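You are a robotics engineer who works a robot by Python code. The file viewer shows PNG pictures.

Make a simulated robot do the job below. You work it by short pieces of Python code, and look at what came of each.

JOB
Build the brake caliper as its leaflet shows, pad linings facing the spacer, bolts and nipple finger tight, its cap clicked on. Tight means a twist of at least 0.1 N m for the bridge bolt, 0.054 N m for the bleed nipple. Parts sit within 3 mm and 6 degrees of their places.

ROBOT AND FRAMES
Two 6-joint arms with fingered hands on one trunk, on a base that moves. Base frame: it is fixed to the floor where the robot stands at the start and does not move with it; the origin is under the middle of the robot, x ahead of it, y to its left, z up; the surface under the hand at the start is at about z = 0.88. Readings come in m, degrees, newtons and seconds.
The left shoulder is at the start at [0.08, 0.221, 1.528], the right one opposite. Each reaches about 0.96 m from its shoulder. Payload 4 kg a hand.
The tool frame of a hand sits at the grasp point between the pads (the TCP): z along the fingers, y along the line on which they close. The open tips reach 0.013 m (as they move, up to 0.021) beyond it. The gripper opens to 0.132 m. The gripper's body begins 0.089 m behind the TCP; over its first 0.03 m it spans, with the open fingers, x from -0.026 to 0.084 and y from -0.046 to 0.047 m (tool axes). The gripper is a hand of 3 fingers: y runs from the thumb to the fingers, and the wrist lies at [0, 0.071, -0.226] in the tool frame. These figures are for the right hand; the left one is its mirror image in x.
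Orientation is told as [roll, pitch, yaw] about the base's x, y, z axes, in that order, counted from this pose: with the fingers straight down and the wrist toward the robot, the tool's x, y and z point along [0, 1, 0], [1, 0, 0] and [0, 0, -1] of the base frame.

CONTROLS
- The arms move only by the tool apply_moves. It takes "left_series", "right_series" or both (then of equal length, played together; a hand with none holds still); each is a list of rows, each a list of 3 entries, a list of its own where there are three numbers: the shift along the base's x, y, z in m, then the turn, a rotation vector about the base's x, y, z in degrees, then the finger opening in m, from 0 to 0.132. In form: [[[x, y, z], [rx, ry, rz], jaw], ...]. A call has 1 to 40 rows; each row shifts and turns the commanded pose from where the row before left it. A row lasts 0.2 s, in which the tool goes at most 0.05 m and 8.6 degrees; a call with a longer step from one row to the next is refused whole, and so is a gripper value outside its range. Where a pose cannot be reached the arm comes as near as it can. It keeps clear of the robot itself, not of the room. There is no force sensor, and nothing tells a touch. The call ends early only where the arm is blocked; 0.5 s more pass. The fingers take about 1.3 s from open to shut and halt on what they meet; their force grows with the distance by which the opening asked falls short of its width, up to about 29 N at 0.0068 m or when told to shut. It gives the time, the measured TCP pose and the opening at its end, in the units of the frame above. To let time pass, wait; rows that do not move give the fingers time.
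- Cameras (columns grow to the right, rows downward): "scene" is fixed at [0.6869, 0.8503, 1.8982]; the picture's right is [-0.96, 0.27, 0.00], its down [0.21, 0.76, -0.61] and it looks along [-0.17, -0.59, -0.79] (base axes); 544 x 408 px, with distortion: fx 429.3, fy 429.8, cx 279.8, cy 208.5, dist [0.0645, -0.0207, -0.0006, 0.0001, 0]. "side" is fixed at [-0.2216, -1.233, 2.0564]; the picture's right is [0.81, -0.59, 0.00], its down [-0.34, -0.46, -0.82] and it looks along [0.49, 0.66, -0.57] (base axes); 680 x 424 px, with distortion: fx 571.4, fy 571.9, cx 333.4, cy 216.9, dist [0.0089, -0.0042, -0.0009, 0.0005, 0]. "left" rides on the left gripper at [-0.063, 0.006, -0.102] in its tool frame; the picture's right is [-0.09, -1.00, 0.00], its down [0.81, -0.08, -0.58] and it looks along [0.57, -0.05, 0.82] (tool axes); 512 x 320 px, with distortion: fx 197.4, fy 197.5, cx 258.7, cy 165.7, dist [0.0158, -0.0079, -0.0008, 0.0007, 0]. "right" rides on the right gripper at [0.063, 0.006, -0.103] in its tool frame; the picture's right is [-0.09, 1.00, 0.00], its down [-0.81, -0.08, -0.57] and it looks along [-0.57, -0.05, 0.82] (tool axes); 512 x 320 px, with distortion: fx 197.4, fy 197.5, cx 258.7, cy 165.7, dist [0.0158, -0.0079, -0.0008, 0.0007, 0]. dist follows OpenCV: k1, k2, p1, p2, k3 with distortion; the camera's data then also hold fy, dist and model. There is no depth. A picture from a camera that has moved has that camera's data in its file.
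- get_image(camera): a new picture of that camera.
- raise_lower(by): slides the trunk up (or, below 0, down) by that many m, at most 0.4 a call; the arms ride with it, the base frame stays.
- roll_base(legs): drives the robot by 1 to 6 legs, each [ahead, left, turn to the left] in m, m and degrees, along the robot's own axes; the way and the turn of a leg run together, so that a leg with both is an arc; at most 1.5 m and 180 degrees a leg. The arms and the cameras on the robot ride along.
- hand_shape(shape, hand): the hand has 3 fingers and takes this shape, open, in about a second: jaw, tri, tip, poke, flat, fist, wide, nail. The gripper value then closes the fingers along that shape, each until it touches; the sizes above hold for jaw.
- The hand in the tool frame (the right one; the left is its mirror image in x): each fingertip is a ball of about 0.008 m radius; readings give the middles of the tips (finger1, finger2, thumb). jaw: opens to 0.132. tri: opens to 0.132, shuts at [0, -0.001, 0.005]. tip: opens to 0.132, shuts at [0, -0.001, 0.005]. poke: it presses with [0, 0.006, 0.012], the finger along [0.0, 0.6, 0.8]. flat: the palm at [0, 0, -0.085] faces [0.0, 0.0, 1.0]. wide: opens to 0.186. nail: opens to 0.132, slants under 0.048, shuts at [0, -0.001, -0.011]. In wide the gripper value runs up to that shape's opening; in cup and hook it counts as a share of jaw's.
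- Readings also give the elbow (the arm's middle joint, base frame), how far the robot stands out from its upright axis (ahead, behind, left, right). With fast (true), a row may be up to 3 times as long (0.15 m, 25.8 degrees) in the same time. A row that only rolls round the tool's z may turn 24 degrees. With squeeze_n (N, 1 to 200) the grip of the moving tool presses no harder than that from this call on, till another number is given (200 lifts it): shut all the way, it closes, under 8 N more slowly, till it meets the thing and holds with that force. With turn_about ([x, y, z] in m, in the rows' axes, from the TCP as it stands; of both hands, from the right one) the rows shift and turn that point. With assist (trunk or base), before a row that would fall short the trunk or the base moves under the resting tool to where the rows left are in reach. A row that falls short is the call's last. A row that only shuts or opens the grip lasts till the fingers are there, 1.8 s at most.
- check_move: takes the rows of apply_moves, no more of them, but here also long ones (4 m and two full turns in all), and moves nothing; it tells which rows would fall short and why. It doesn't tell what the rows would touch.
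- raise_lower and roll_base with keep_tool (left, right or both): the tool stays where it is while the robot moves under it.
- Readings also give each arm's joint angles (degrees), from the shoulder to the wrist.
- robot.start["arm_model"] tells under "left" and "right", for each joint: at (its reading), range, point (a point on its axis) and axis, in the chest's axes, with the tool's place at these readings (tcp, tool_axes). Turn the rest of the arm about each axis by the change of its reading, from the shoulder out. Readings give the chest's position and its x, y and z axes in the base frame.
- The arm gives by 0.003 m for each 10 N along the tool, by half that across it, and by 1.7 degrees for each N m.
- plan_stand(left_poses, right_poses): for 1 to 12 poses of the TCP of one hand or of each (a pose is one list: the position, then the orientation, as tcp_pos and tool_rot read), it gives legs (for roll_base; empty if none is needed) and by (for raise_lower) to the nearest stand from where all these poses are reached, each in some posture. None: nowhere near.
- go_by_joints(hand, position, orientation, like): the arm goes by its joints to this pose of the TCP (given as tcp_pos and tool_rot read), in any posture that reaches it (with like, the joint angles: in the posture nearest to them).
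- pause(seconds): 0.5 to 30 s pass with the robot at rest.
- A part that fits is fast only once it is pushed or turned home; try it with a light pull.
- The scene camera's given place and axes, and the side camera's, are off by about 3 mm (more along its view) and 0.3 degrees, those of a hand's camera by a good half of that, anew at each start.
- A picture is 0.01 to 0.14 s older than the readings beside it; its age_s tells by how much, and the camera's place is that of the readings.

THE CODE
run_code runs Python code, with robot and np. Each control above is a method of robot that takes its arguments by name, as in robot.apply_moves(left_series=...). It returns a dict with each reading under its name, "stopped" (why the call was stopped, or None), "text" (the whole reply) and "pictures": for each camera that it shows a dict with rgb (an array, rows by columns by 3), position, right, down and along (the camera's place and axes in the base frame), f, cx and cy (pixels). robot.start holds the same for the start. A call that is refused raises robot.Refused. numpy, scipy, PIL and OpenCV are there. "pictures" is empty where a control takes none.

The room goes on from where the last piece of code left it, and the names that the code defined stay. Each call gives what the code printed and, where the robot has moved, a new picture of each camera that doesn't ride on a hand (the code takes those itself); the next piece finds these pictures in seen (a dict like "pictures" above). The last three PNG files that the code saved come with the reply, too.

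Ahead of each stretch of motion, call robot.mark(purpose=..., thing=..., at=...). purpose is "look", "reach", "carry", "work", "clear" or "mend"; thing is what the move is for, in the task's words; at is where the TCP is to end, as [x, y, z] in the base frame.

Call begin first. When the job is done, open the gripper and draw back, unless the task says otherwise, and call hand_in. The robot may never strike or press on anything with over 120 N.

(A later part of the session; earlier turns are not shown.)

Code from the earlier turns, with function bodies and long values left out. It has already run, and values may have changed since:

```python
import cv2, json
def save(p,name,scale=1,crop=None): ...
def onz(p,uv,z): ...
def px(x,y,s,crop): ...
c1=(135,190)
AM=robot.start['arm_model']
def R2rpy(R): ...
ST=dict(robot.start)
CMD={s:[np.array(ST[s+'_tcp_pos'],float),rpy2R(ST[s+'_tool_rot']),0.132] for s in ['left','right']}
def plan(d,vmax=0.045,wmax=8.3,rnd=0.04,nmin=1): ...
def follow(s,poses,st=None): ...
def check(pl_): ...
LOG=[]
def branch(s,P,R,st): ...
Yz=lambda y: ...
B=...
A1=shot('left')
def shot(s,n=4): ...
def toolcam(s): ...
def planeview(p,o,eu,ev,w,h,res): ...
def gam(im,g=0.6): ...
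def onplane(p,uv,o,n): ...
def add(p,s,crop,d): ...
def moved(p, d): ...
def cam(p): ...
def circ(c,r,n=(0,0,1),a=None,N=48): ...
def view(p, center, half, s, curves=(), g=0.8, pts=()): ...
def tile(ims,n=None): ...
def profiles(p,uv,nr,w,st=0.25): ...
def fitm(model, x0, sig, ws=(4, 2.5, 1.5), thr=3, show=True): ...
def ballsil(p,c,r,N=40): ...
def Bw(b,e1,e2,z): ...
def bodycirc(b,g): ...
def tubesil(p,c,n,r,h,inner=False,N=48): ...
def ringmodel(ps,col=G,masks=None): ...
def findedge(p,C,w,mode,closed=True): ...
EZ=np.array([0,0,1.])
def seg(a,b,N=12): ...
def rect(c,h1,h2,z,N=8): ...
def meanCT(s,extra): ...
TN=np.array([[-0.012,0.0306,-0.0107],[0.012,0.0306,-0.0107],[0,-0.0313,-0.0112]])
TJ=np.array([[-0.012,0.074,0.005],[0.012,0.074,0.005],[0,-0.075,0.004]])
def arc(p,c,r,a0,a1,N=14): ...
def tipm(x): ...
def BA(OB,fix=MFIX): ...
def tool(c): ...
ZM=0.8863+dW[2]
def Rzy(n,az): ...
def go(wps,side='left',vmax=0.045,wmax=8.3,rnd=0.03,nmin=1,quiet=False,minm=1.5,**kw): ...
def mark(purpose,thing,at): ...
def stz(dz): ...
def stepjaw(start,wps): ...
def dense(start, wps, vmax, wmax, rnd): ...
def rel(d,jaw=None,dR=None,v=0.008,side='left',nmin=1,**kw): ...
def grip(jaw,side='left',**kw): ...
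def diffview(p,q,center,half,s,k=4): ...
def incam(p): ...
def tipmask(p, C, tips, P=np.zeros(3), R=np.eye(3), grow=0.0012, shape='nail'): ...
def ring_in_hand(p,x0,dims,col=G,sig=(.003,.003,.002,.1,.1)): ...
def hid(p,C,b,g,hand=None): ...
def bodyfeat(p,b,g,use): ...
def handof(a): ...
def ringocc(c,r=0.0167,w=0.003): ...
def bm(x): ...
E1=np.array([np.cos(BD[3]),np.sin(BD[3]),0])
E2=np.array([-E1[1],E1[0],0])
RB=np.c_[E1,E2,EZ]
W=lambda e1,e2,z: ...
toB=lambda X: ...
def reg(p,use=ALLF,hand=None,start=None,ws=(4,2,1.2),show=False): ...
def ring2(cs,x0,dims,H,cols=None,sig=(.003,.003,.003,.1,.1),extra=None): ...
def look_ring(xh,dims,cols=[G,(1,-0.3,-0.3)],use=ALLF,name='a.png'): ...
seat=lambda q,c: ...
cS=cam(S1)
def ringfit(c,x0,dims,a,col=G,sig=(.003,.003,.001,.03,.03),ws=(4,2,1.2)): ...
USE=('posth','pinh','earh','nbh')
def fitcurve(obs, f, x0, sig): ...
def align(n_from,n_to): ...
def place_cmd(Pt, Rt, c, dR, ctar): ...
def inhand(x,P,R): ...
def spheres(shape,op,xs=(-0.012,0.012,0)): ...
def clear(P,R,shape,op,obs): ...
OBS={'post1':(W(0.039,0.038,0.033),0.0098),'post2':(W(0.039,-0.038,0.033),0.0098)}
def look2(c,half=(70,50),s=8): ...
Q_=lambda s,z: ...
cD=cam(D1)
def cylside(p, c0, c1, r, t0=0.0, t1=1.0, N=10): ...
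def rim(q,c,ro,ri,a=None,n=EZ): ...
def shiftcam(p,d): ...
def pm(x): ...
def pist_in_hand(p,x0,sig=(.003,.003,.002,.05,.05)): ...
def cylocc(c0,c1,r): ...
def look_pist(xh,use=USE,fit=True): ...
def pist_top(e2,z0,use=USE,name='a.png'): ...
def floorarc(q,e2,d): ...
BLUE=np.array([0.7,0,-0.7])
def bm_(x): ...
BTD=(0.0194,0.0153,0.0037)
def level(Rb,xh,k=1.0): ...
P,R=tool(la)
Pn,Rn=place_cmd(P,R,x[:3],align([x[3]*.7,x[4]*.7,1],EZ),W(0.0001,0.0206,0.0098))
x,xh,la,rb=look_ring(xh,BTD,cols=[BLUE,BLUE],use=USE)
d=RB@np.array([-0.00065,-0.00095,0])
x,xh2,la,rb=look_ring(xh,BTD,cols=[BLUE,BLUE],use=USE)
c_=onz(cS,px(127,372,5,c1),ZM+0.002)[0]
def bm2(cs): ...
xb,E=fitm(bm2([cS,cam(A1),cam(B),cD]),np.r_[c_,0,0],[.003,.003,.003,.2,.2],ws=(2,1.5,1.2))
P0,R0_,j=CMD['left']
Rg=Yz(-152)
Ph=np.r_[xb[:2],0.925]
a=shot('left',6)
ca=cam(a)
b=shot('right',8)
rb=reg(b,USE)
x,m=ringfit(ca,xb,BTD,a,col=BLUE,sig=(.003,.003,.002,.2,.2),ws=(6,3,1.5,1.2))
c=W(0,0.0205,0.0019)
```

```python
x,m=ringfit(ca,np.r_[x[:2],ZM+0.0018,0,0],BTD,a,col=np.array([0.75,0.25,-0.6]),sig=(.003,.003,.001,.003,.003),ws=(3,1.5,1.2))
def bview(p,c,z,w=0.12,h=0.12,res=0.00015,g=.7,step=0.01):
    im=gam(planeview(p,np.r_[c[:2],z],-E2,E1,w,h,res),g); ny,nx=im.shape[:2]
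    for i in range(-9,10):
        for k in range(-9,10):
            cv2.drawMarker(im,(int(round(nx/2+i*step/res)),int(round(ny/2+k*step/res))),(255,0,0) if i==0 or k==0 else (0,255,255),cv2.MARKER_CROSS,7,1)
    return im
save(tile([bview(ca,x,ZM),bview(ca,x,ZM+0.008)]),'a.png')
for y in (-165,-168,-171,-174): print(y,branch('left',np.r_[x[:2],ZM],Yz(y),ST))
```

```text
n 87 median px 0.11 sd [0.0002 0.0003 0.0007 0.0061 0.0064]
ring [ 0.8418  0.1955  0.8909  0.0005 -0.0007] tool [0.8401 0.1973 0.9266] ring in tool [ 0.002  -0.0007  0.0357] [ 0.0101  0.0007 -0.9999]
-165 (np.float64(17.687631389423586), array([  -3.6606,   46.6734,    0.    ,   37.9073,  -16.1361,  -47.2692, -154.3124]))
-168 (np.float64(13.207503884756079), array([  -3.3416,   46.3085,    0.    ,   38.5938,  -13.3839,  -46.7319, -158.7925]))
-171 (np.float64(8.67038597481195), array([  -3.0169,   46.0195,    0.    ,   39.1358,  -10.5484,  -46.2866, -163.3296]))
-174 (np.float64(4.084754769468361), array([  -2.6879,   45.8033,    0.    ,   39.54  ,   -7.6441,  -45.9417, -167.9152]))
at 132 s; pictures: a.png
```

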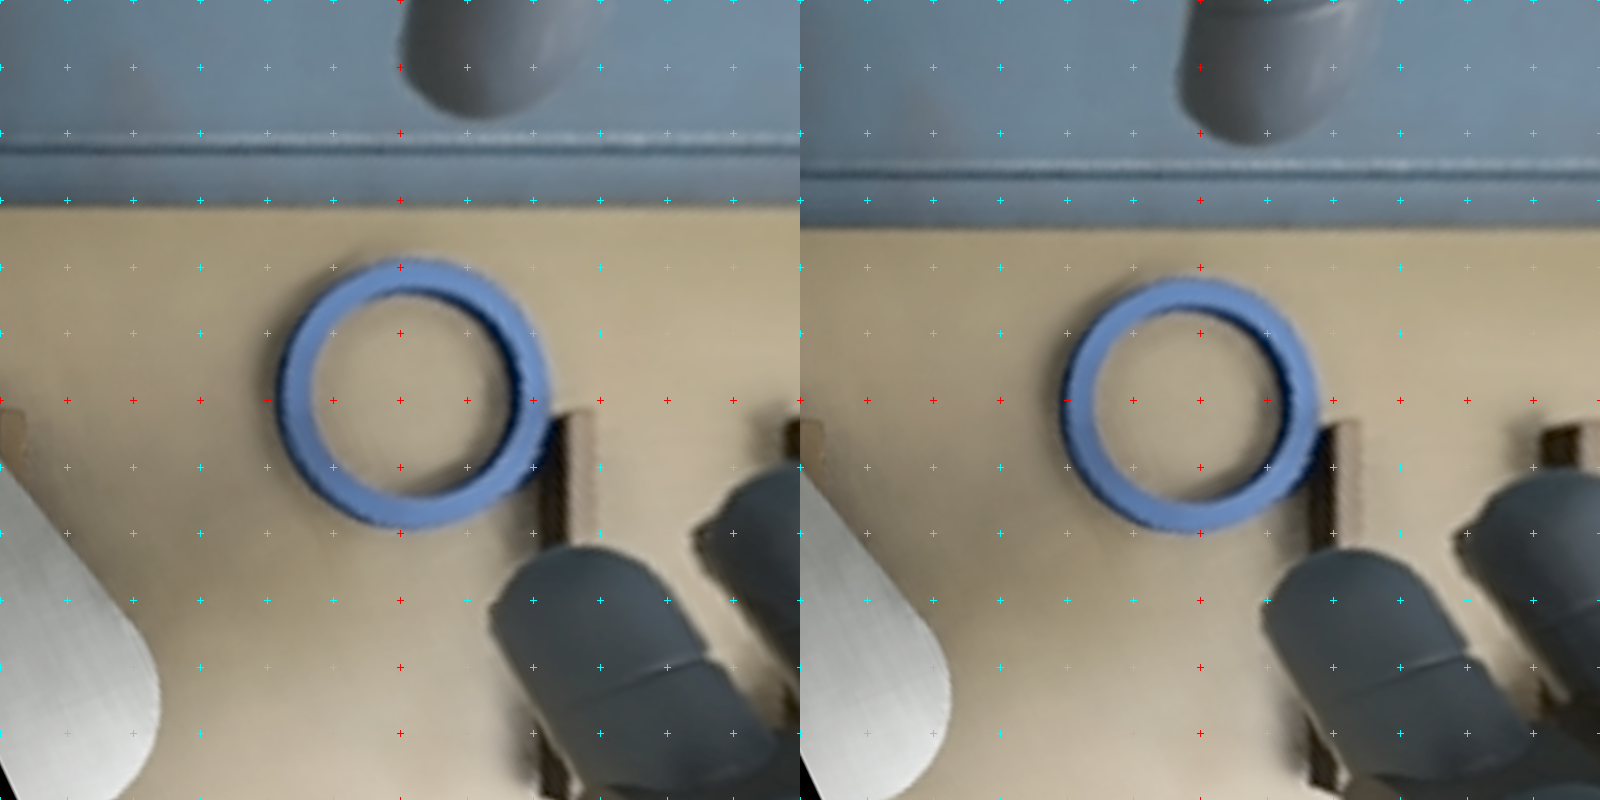

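```python
P,R=tool(ca); Rg=Yz(-173); Pg=x[:3]-Rg@np.array([0.0010,0.0010,-0.0035]); 
go([(CMD['left'][0]+(Pg-P)+EZ*0.011,Rg,0.041,0.008)])
a=shot('left',6); ca=cam(a); BL2=np.array([0.75,0.25,-0.6])
xh,m=ring_in_hand(a,[0.001,0.001,0.0075,0,0],BTD,col=BL2,sig=(.003,.003,.002,.005,.005)); print(xh)
save(view(incam(a),(258,150),(110,70),6,[k[1][k[4]] for k in m(xh)],g=.7),'a.png')
```

```text
left pos [0.8426 0.1946 0.8982] rot [0.2, 0.0, -172.7] err mm [-1.  -0.7  1.4] deg [-0.2 -0.   0.3] open 0.0402 q [-3.0, 44.5, 0.0, 44.0, -8.6, -49.1, -166.4] t 133.4
n 91 median px 0.11 sd [0.0004 0.0001 0.0007 0.018  0.0089]
[-0.      0.0014  0.007   0.0084 -0.0007]
at 133 s; pictures: scene, side, a.png
```

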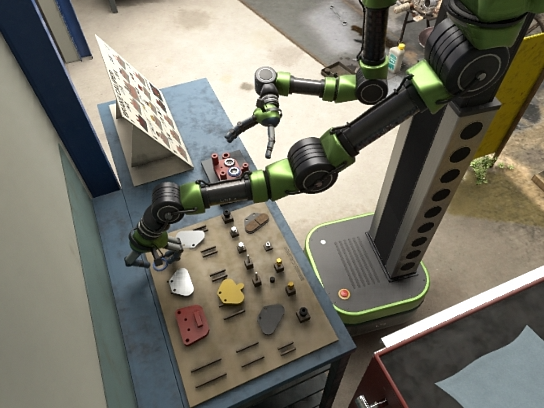

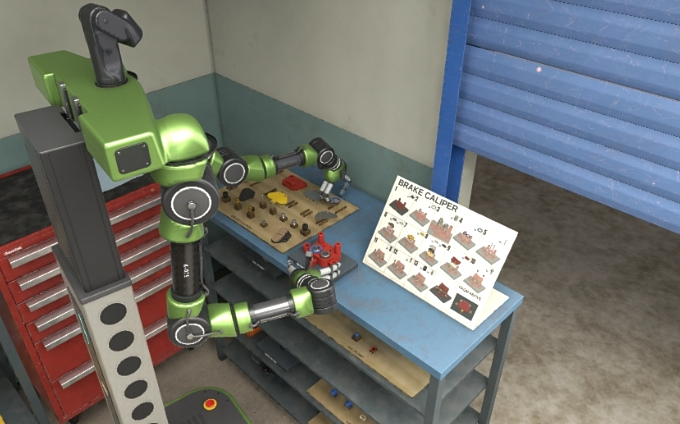

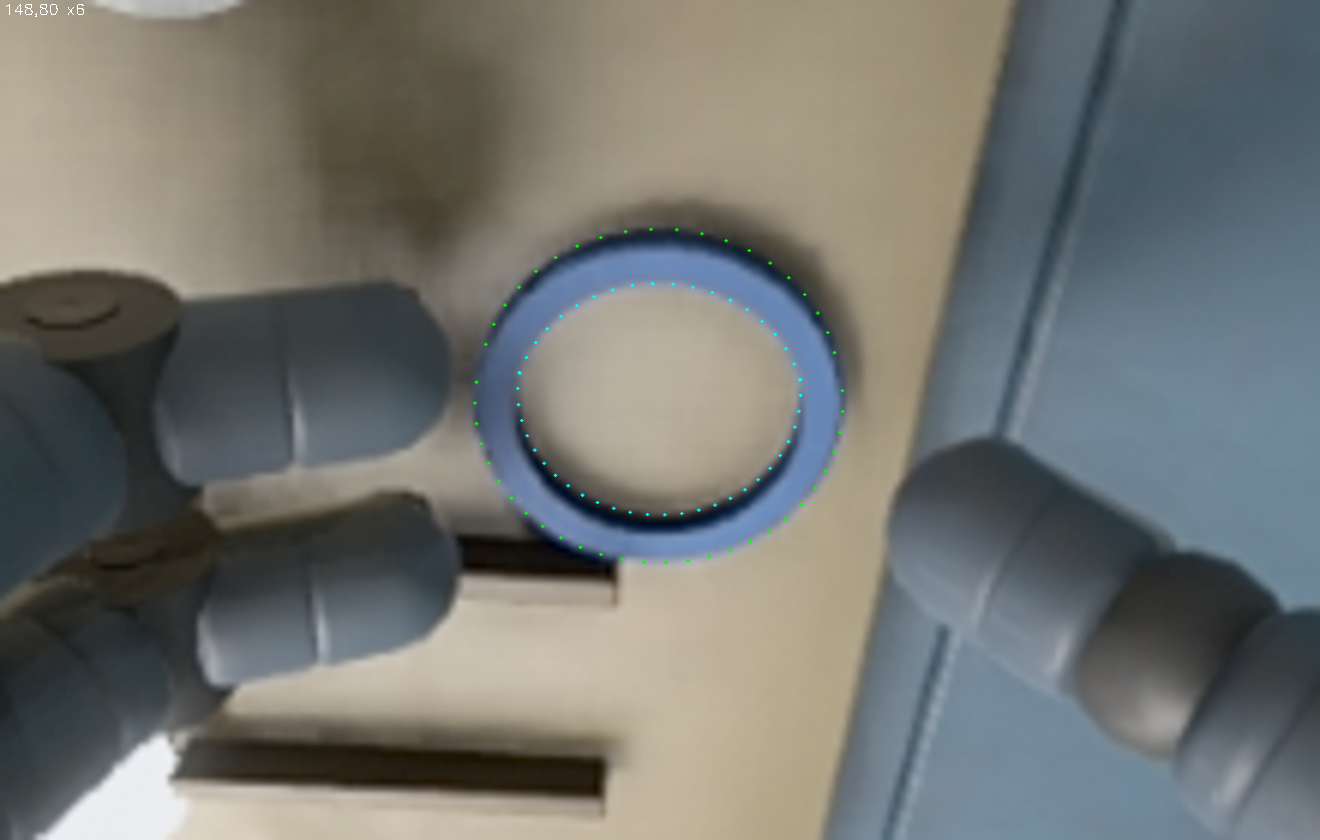

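```python
P,R=tool(ca)
rel(R@(xh[:3]-np.array([0.001,0.001,-0.0044])),v=0.006)
a0=shot('left'); xh,m=ring_in_hand(a0,[0.001,0.001,-0.0035,0,0],BTD,col=BL2,sig=(.003,.003,.002,.01,.01)); print(xh,a0['tips'])
grip(0.0,squeeze_n=5)
mark('carry','dust boot',W(0,-0.0205,0.0))
rel([0,0,0.02],v=0.008)
a2=shot('left'); xh,m=ring_in_hand(a2,xh,BTD,col=BL2); print(xh,a2['tips'])
save(tile([view(incam(c_),(262,160),(70,55),6,g=.7,curves=cv_) for c_,cv_ in ((a0,[]),(a2,[k[1][k[4]] for k in m(xh)]))]),'a.png')
```

```text
left pos [0.8411 0.1967 0.8861] rot [0.2, 0.0, -172.7] err mm [-2.   0.4  0.7] deg [-0.2 -0.   0.3] open 0.0402 q [-3.0, 44.7, 0.0, 41.9, -8.8, -47.3, -166.0] t 134.3
n 86 median px 0.07 sd [0.0004 0.0001 0.0007 0.0157 0.0122]
[ 0.0004  0.0003 -0.0037  0.0177 -0.0013] [[-0.0116, 0.0279, -0.0097], [0.012, 0.0283, -0.0101], [-0.0004, -0.0292, -0.0111]]
opening 0.0289 [[-0.0117, 0.0173, -0.0113], [0.0119, 0.0168, -0.0106], [-0.0002, -0.0263, -0.0138]] [0.8414, 0.1968, 0.8864] t 135.7
left pos [0.8414 0.1975 0.9058] rot [0.2, 0.0, -172.7] err mm [-1.7  1.2  0.4] deg [-0.2 -0.   0.3] open 0.0275 q [-2.9, 44.0, 0.0, 46.4, -8.3, -50.9, -166.7] t 136.9
n 72 median px 0.07 sd [0.0004 0.0001 0.0007 0.0152 0.0163]
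[-0.0006 -0.0063 -0.0037  0.0162 -0.0691] [[-0.0122, 0.0167, -0.0111], [0.0119, 0.0168, -0.0106], [0.0001, -0.0262, -0.0133]]
at 137 s; pictures: scene, side, a.png
```

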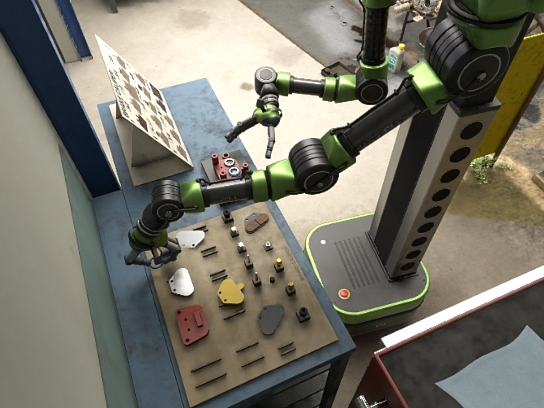

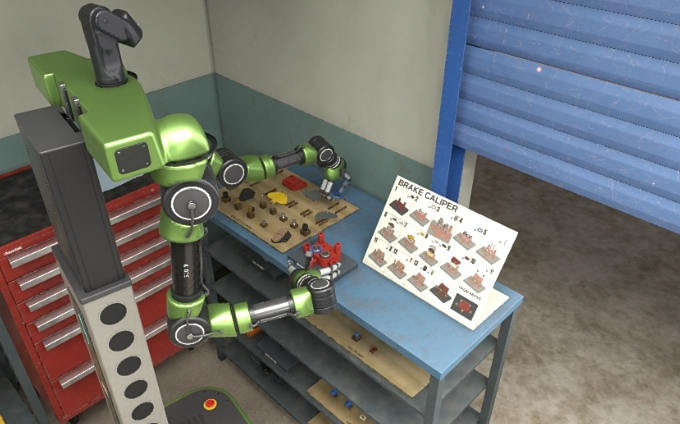

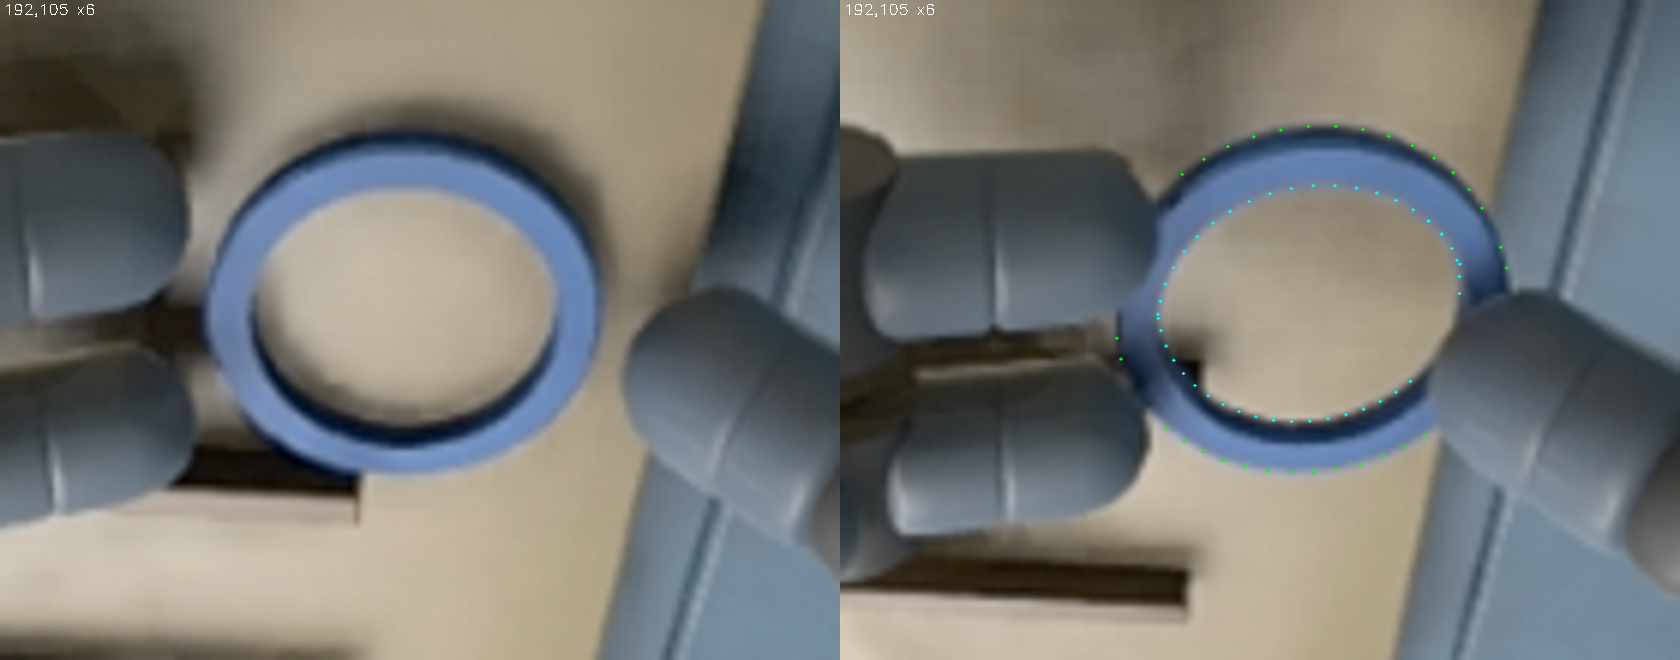

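```python
import inspect
print(ST['left_opening'],ST['left_fingertips'],OBS)
for yaw in (-190,-175,-165,-155,-145,-135):
    R=level(Yz(yaw),xh,0.8); c=W(0,-0.0205,0.0025); P=c-R@xh[:3]
    print(yaw,clear(P,R,'nail',ST['left_opening'],OBS),clear(P,R,'nail',0.037,OBS),branch('left',P,R,ST)[0].round(1))
R=level(Yz(-155),xh,0.8); c=W(0,-0.0205,0.014); P=c-R@xh[:3]
P0,R0,_=CMD['left']
wps=[(P0+[0,0,0.02],R0,0,0.012),(P0+[-0.04,-0.04,0.085],Yz(-166),0),(P+[0.01,0.02,0.055],R,0),(P+[0,0,0.02],R,0,0.025),(P,R,0,0.012)]
pp=plan({'left':wps},rnd=0.03); check(pp)
```

```text
0.0275 [[-0.0122, 0.0167, -0.0111], [0.0119, 0.0168, -0.0106], [0.0001, -0.0262, -0.0133]] {'post1': (array([ 0.6209, -0.0203,  0.9626]), 0.0098), 'post2': (array([ 0.632 , -0.0955,  0.9626]), 0.0098)}
-190 {'post1': 48.8, 'post2': -8.4} {'post1': 49.3, 'post2': -10.6} 19.5
-175 {'post1': 38.9, 'post2': -4.0} {'post1': 40.0, 'post2': -4.5} 35.0
-165 {'post1': 31.8, 'post2': 1.4} {'post1': 32.9, 'post2': 1.4} 31.5
-155 {'post1': 25.4, 'post2': 7.3} {'post1': 26.4, 'post2': 7.4} 26.1
-145 {'post1': 20.0, 'post2': 12.8} {'post1': 20.9, 'post2': 13.2} 20.5
-135 {'post1': 16.3, 'post2': 17.5} {'post1': 16.2, 'post2': 17.9} 14.8
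left 48 rows, margin -999.0 [   2.   61.    0.   23.   40.  -87. -276.]
at 137 s; pictures: none, as the robot has not moved
```

```python
w,Q=follow('left',pp['left'])
for q,p in zip(Q,pp['left']): print(q.round(),p[0].round(3),np.round(R2rpy(p[1]),1))
print(ST['left_joint angles'], ST['chest position'],AM['left']['range'])
```

```text
[  -3.   45.    0.   44.   -8.  -50. -167.] [0.843 0.196 0.909] [0. 0. 0.]
[  -3.   45.    0.   46.   -7.  -52. -169.] [0.843 0.196 0.918] [ 0.   0.  -0.7]
[  -2.   44.    0.   49.   -0.  -53. -179.] [0.841 0.194 0.925] [ 0.   0.  -8.5]
[  -1.   44.    0.   51.    7.  -55. -190.] [0.839 0.192 0.93 ] [  0.    0.  -16.7]
[  -1.   44.    0.   51.   13.  -57. -201.] [0.837 0.19  0.934] [  0.    0.  -24.8]
[   0.   44.    0.   51.   19.  -60. -210.] [0.835 0.188 0.938] [  0.    0.  -32.9]
[   1.   45.    0.   50.   24.  -63. -220.] [0.833 0.186 0.941] [  0.    0.  -41.1]
[   1.   46.    0.   49.   29.  -66. -228.] [0.831 0.184 0.945] [  0.    0.  -49.2]
[   2.   47.    0.   47.   33.  -70. -237.] [0.829 0.182 0.948] [  0.    0.  -57.4]
[   2.   49.    0.   44.   36.  -74. -245.] [0.827 0.18  0.951] [  0.    0.  -65.5]
[   2.   51.    0.   41.   38.  -78. -252.] [0.825 0.179 0.954] [  0.    0.  -73.6]
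[   2.   54.    0.   36.   39.  -82. -260.] [0.823 0.177 0.957] [  0.    0.  -81.8]
[   2.   57.    0.   31.   40.  -85. -268.] [0.821 0.175 0.961] [  0.    0.  -89.9]
[   2.   61.    0.   23.   40.  -87. -276.] [0.819 0.173 0.964] [  0.   0. -98.]
[-2.9, 44.0, 0.0, 46.4, -8.3, -50.9, -166.7] [0.0634, -0.0007, 1.4121] [[-107.0, 107.0], [-66.0, 124.0], [0.0, 0.0], [2.0, 147.0], [-164.0, 164.0], [-115.0, 115.0], [-172.0, 172.0]]
at 137 s; pictures: none, as the robot has not moved
```

```python
import types
used=set()
for n,f in list(globals().items()):
    if isinstance(f,types.FunctionType) and f.__globals__ is globals():
        def walk(co):
            for x in co.co_names:
                if x in globals() and not isinstance(globals()[x],(types.FunctionType,types.ModuleType,type)): used.add(x)
            for k in co.co_consts:
                if isinstance(k,types.CodeType): walk(k)
        walk(f.__code__)
print(sorted(used))
```

```text
['ADJ', 'ALLF', 'AM', 'BD', 'BL', 'BLUE', 'BTD', 'CH', 'CMD', 'CT', 'E1', 'E2', 'EZ', 'F', 'G', 'GB', 'HP', 'IDX', 'LOG', 'MK', 'MNT', 'OB', 'P0', 'R0', 'RB', 'SD', 'ST', 'ST0', 'TC', 'TCL', 'TJ', 'TN', 'USE', 'ZM', 'a', 'c_', 'ca', 'ca1', 'ln', 'lu', 'lv', 'pr', 'robot', 'roll', 'tcJ', 'tcN', 'ut', 'views', 'x']
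at 137 s; pictures: none, as the robot has not moved
```

```python
R0=np.array([[0,1,0],[1,0,0],[0,0,-1.]]).T
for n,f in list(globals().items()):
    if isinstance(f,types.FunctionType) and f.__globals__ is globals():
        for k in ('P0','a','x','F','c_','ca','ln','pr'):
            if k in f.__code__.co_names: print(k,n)
print(R2rpy(CMD['left'][1]),ST['left_tool_rot'],R2rpy(CMD['right'][1]),ST['right_tool_rot'])
R=level(Yz(-155),xh,0.8); c=W(0,-0.0205,0.014); P=c-R@xh[:3]
Pc,Rc,_=CMD['left']
for yaw in (-165,-155,-145,-135):
    R_=level(Yz(yaw),xh,0.8); P_=W(0,-0.0205,0.0025)-R_@xh[:3]
    print(yaw,clear(P_,R_,'nail',ST['left_opening'],OBS),clear(P_,R_,'nail',0.037,OBS),branch('left',P_,R_,ST)[0].round(1))
wps=[(Pc+[0,0,0.02],Rc,0,0.012),(Pc+[-0.04,-0.04,0.085],Yz(-166),0),(P+[0.01,0.02,0.055],R,0),(P+[0,0,0.02],R,0,0.025),(P,R,0,0.012)]
pp=plan({'left':wps},rnd=0.03); check(pp)
```

```text
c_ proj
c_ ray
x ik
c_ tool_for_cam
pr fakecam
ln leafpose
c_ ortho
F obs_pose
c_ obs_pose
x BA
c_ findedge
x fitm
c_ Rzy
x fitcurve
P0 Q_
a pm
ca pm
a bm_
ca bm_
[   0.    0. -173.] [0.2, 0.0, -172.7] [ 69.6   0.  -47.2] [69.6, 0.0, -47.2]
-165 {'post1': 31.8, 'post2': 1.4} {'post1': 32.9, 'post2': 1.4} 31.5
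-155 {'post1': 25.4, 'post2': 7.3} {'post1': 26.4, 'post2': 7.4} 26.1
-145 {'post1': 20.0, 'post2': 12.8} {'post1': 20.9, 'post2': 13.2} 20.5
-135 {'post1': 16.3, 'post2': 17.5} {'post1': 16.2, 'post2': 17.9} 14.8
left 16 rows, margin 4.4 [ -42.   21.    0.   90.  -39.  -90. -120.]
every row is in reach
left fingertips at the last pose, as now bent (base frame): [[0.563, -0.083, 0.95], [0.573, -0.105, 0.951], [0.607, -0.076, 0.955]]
at 137 s; pictures: scene, side
```

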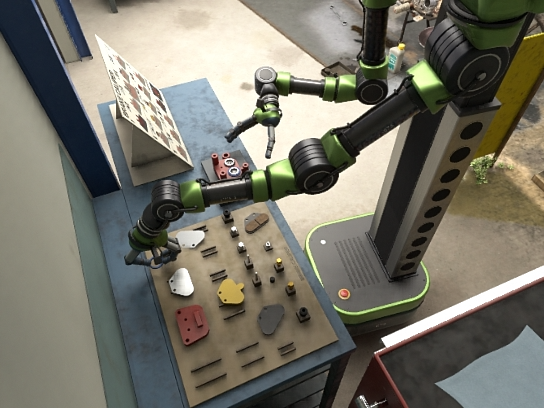

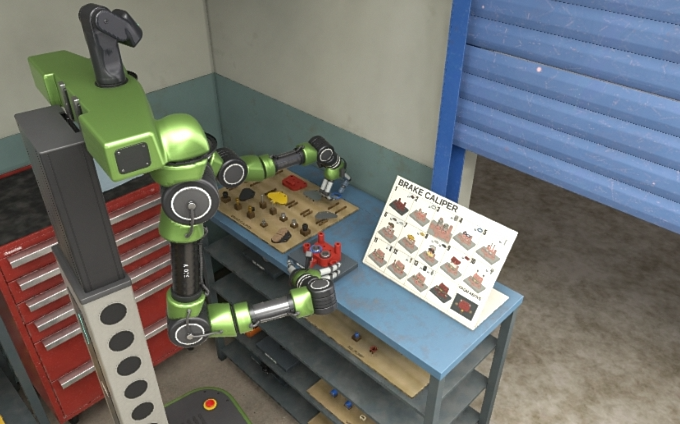

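```python
mark('carry','dust boot',P)
go(wps)
x,xh2,la,rb=look_ring(xh,BTD,cols=[BLUE,BLUE],use=USE); print(xh2)
```

```text
left pos [ 0.5845 -0.0888  0.9408] rot [0.9, 3.1, -154.9] err mm [-1.2 -1.8  1.2] deg [-0.2 -0.   0.1] open 0.0269 q [-42.9, 20.5, 0.0, 90.8, -39.0, -90.9, -119.6] t 140.5
predicted [ -3.4874 -20.1398  14.9237] [0.0153 0.0064] tool [ -9.1003 -22.5063  10.9113]
n 64 median px 0.15 sd [0.0002 0.0002 0.0005 0.0208 0.0187]
both [ -3.3388 -20.7527  13.9228] [0.0087 0.0333] in tool [ 0.     -0.0062 -0.0027]
[ 0.     -0.0062 -0.0027 -0.011  -0.0746]
at 140 s; pictures: scene, side, a.png
```

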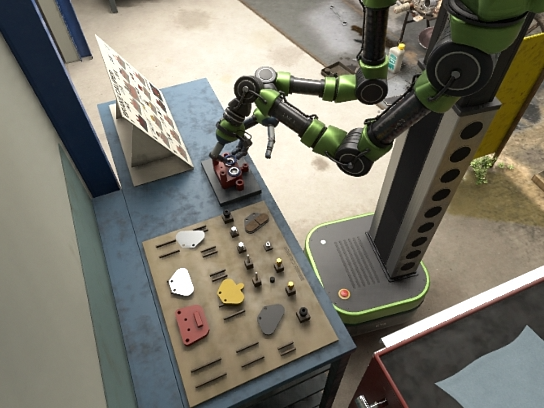

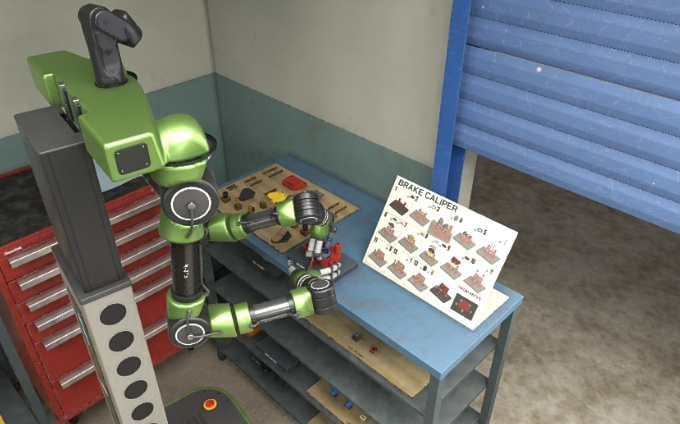

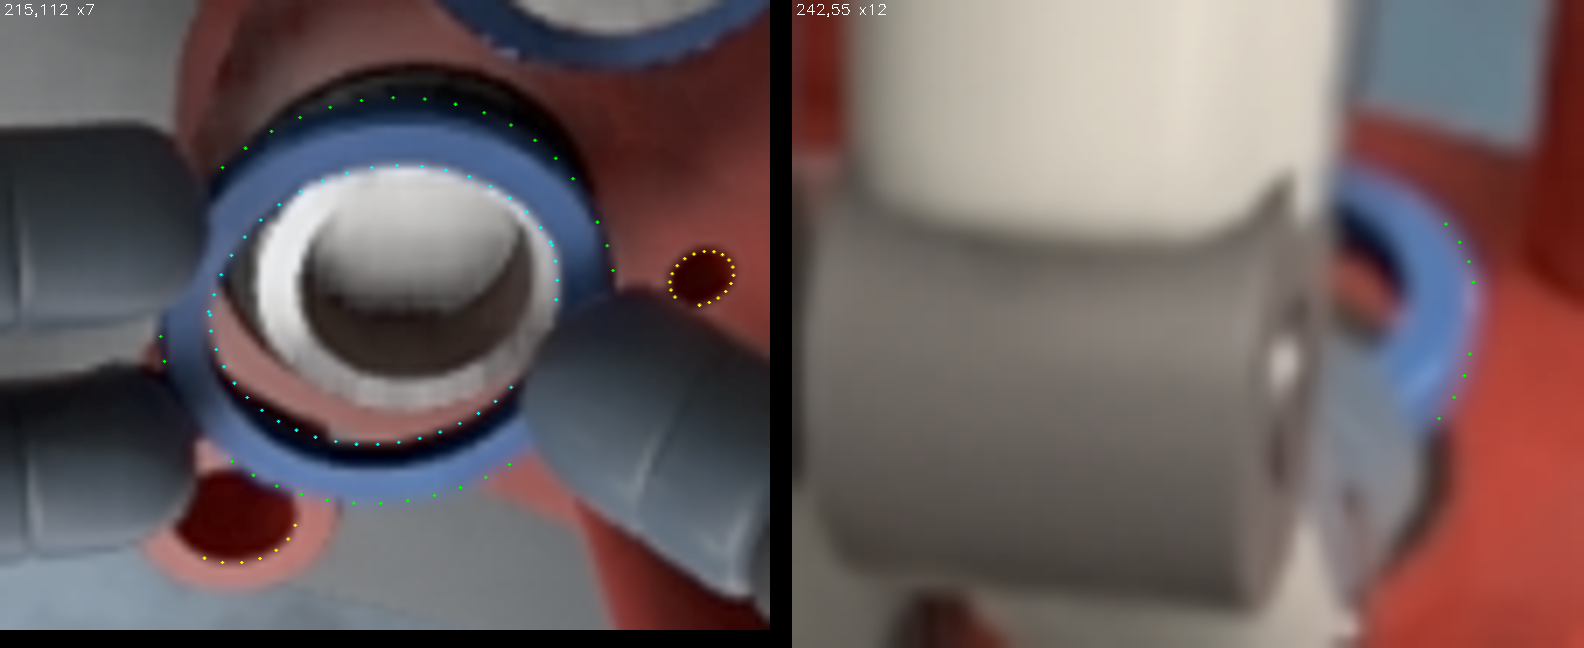

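```python
cur=np.array([-3.4,-20.5,14.4])*1e-3
d=W(0,-0.0205,0.0098)-W(*cur); print(d)
rel(d,v=0.004)
xm=(xh+xh2)/2
x,xh2,la,rb=look_ring(xm,BTD,cols=[BLUE,BLUE],use=USE); print(xh2)
```

```text
[ 0.0034  0.0005 -0.0046]
left pos [ 0.5874 -0.0872  0.9368] rot [0.8, 3.0, -154.9] err mm [-1.6 -0.7  1.8] deg [-0.1  0.1  0.1] open 0.0269 q [-42.5, 20.6, 0.0, 89.9, -38.8, -90.0, -119.4] t 141.3
predicted [  0.0703 -19.6705   9.731 ] [0.0138 0.0189] tool [ -5.6255 -21.7185   6.2258]
n 55 median px 0.09 sd [0.0002 0.0002 0.0005 0.0205 0.0177]
both [  0.0303 -20.0291   9.1817] [0.007  0.0281] in tool [ 0.     -0.006  -0.0026]
[ 0.     -0.006  -0.0026 -0.0087 -0.0695]
at 141 s; pictures: scene, side, a.png
```

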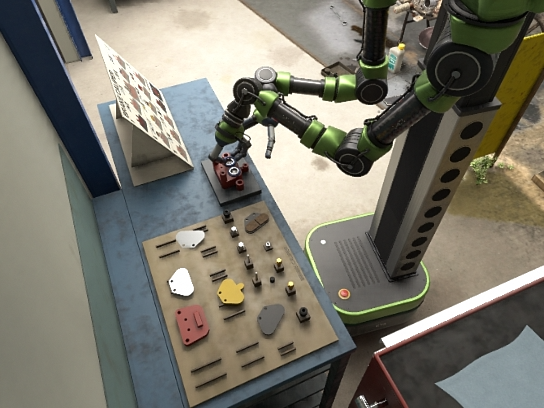

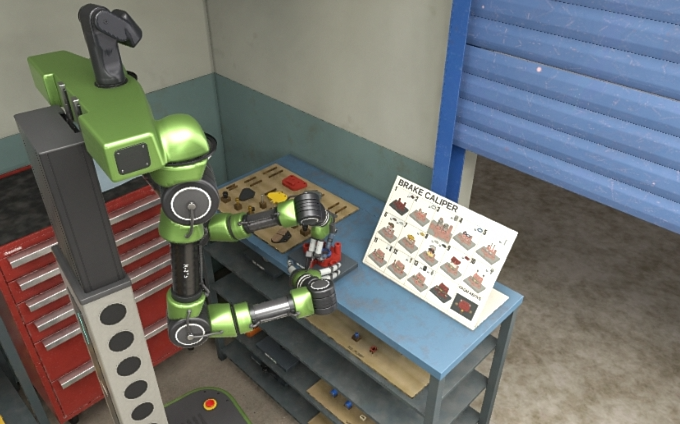

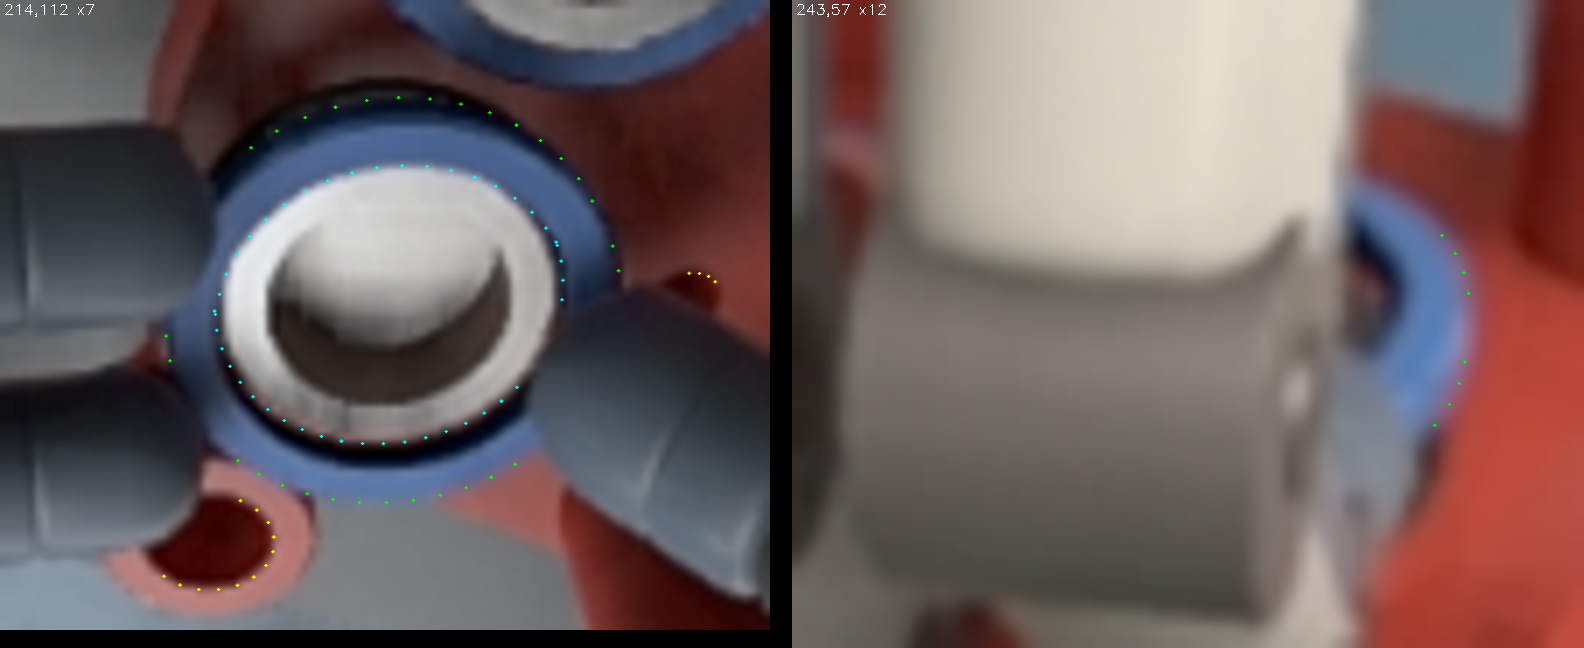

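```python
mark('work','dust boot',CMD['left'][0]-EZ*0.007)
Pc,Rc,_=CMD['left']
go([(Pc-E2*0.0004-EZ*0.0005,Rc,0,0.002),(Pc-E2*0.0004-EZ*0.0068,Rc,0,0.002)],rnd=0.0003)
x,xh3,la,rb=look_ring(xh2,BTD,cols=[BLUE,BLUE],use=USE); print(xh3)
```

```text
left pos [ 0.5866 -0.0856  0.9294] rot [0.9, 3.0, -154.9] err mm [-2.5  1.3  1.2] deg [-0.2  0.1  0.1] open 0.027 q [-42.5, 20.4, 0.0, 89.0, -38.8, -89.2, -118.7] t 143.0
predicted [  0.4517 -20.2269   2.5258] [0.006  0.0285] tool [ -5.2005 -21.9209  -0.4344]
n 60 median px 0.18 sd [0.0002 0.0002 0.0004 0.0209 0.0203]
both [ -0.244  -20.5018   2.8094] [-0.0048 -0.013 ] in tool [ 0.0001 -0.0053 -0.003 ]
[ 0.0001 -0.0053 -0.003   0.0243 -0.0421]
at 143 s; pictures: scene, side, a.png
```

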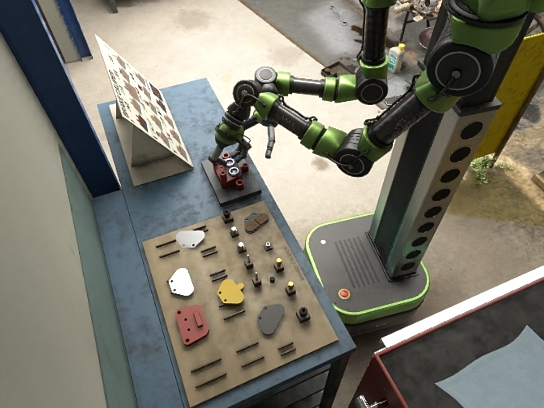

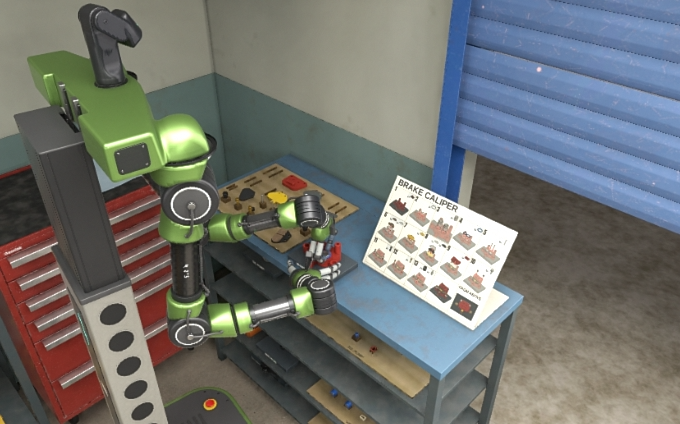

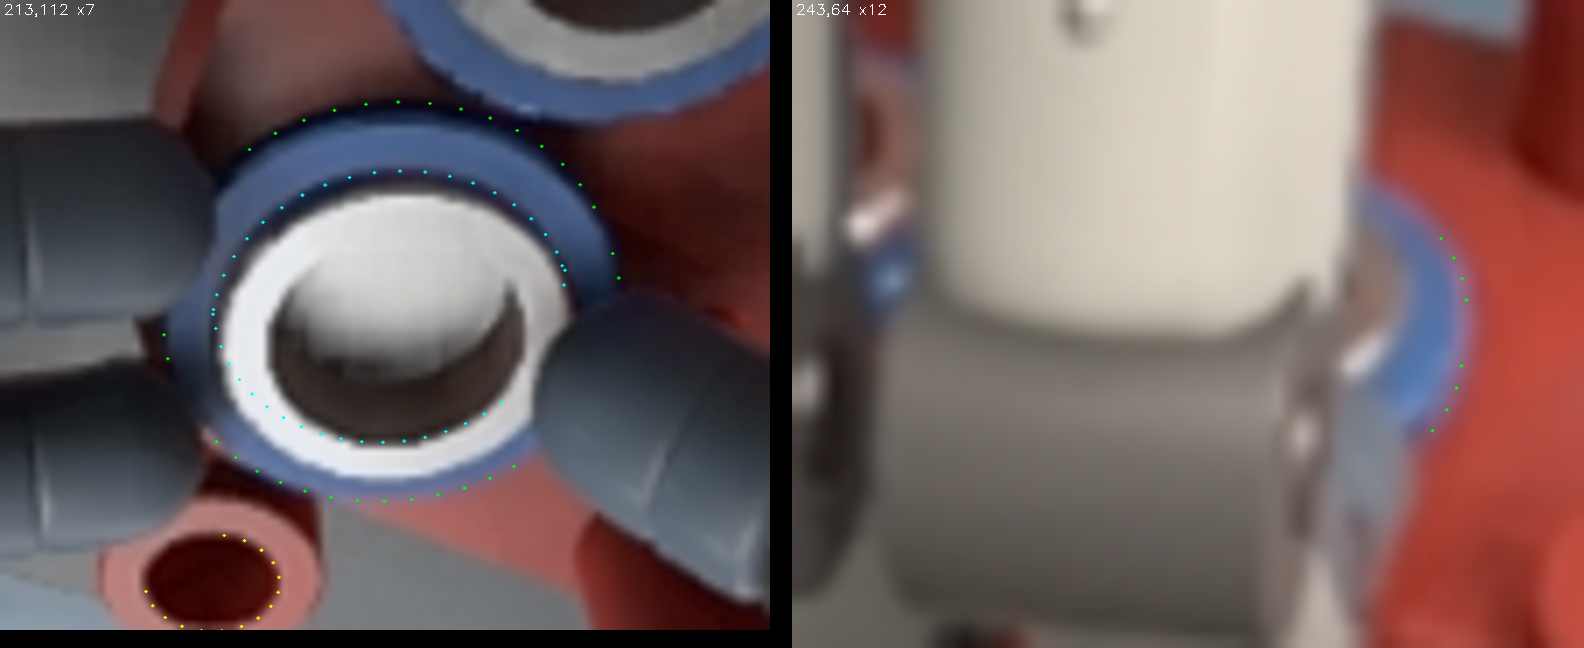

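```python
mark('clear','dust boot',CMD['left'][0]+EZ*0.04)
grip(0.037)
for p in LOG:
    if p['side']=='left' and p['open']<0.02: print(p['i'],p['shape'],p['open'],p['tips'])
b=shot('right',6); a=shot('left',6)
save(b,'a.png',3); save(a,'b.png',3)
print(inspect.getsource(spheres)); print(TJ,TN)
print({k:v for k,v in ST.items() if k!='text'})
```

```text
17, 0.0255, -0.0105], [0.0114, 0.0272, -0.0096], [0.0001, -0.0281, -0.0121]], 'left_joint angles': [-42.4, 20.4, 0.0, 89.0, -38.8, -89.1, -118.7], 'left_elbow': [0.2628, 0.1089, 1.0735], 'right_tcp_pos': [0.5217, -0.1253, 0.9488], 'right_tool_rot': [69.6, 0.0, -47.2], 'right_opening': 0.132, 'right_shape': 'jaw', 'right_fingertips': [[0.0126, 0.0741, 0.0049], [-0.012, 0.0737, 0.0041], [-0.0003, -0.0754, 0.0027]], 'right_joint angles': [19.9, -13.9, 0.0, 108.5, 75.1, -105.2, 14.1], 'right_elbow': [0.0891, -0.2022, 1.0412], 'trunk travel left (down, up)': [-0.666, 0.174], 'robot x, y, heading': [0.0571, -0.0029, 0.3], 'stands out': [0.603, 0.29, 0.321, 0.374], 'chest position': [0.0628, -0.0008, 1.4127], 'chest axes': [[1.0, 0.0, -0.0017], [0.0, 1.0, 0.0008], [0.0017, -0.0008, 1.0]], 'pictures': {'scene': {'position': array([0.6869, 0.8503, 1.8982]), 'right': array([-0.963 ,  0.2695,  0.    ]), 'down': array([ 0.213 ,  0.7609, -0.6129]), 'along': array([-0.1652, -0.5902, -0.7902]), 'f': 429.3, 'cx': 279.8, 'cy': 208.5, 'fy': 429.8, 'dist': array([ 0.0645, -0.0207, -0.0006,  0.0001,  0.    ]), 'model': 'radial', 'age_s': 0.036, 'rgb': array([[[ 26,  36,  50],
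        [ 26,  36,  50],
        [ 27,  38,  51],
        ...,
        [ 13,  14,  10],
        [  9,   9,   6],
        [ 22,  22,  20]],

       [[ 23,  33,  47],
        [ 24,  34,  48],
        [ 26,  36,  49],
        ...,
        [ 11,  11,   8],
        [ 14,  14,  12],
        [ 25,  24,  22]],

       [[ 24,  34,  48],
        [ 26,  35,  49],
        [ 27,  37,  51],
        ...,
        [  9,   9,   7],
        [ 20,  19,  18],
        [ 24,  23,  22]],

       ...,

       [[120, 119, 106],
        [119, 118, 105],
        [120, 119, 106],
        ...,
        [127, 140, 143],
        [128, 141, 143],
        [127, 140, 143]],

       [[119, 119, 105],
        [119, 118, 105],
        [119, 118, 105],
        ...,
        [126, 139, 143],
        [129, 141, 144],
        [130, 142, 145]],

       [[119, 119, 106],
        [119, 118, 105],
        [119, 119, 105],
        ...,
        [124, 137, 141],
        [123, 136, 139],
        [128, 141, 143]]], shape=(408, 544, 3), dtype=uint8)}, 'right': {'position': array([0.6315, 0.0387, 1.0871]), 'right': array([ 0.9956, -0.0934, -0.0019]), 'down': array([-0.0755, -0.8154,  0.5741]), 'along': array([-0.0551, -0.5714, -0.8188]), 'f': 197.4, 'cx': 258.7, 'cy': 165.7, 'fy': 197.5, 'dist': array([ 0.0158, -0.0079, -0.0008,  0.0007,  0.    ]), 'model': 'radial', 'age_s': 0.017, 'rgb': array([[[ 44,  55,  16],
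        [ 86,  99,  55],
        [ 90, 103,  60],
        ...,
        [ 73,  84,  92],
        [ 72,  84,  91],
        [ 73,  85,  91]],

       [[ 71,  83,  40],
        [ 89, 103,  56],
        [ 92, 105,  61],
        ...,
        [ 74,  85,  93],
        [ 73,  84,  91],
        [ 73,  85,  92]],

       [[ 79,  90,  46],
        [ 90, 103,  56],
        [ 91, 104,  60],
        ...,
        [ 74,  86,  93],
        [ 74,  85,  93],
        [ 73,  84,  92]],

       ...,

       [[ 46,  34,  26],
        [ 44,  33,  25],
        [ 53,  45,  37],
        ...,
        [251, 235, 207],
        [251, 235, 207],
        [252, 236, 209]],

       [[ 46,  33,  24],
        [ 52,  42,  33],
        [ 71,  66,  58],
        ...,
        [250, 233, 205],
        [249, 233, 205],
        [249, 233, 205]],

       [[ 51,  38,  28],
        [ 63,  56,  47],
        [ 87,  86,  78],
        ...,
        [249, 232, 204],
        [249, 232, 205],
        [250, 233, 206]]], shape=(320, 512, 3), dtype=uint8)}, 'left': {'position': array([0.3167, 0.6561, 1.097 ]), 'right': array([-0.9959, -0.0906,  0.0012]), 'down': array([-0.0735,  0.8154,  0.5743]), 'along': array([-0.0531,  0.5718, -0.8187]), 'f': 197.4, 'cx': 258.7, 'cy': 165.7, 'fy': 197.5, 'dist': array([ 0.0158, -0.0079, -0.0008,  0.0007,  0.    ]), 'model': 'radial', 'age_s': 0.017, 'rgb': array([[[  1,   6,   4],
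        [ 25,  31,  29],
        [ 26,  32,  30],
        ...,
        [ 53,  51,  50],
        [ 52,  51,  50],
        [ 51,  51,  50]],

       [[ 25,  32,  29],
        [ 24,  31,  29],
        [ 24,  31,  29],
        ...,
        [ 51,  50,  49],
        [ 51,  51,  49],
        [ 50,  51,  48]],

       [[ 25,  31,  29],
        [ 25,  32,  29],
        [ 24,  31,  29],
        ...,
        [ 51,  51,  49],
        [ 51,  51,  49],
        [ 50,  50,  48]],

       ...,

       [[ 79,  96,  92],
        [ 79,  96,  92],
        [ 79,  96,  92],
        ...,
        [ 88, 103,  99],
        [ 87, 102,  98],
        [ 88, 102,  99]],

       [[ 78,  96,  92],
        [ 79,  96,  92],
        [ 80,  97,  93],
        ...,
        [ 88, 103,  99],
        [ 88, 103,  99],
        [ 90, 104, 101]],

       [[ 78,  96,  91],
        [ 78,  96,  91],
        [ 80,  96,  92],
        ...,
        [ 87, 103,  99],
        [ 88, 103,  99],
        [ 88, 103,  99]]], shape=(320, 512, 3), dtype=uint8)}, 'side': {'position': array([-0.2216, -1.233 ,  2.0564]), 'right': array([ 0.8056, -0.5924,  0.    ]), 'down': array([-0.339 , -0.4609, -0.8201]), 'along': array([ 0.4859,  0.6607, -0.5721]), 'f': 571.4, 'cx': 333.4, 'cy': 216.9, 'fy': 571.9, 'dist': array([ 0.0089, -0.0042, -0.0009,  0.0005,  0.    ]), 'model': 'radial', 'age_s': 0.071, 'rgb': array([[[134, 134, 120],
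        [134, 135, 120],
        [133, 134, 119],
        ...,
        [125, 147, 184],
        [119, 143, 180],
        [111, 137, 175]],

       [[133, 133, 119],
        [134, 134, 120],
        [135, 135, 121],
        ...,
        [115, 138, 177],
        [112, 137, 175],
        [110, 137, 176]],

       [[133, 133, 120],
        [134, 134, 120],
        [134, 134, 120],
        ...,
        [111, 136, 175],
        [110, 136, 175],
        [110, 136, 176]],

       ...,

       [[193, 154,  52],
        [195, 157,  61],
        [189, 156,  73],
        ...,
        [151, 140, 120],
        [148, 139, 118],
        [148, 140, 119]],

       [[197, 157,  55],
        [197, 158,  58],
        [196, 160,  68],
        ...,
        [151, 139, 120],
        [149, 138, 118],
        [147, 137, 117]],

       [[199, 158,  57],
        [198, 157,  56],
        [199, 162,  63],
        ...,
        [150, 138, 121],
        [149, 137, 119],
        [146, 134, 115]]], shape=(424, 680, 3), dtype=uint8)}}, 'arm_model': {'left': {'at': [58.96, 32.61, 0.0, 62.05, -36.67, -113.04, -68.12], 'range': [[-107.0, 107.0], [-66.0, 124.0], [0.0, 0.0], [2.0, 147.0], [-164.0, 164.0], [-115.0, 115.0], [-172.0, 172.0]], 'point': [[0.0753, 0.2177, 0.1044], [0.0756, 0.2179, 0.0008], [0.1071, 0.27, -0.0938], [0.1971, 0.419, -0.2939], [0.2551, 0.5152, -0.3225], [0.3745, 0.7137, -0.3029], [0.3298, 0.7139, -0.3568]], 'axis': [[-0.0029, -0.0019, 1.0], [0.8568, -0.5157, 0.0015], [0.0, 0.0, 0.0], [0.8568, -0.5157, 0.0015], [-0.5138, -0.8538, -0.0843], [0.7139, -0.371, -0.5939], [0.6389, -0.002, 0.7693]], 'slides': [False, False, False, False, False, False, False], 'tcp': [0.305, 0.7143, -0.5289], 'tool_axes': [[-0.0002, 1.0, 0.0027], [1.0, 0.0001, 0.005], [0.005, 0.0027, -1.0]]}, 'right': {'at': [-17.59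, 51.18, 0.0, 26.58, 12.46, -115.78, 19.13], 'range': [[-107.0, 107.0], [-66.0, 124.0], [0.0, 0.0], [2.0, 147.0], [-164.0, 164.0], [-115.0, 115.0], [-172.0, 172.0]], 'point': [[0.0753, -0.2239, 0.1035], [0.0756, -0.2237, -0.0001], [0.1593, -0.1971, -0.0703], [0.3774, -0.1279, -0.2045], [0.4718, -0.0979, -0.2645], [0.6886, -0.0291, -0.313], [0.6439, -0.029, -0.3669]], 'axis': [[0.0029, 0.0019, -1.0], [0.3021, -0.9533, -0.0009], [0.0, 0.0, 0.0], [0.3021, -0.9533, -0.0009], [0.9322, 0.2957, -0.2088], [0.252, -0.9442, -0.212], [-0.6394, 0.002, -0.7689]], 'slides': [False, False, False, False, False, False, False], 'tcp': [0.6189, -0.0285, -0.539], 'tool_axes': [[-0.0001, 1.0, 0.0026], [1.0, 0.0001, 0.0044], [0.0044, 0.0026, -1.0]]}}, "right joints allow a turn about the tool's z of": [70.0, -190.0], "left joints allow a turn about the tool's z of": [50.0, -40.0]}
at 144 s; pictures: scene, side, a.png, b.png
```

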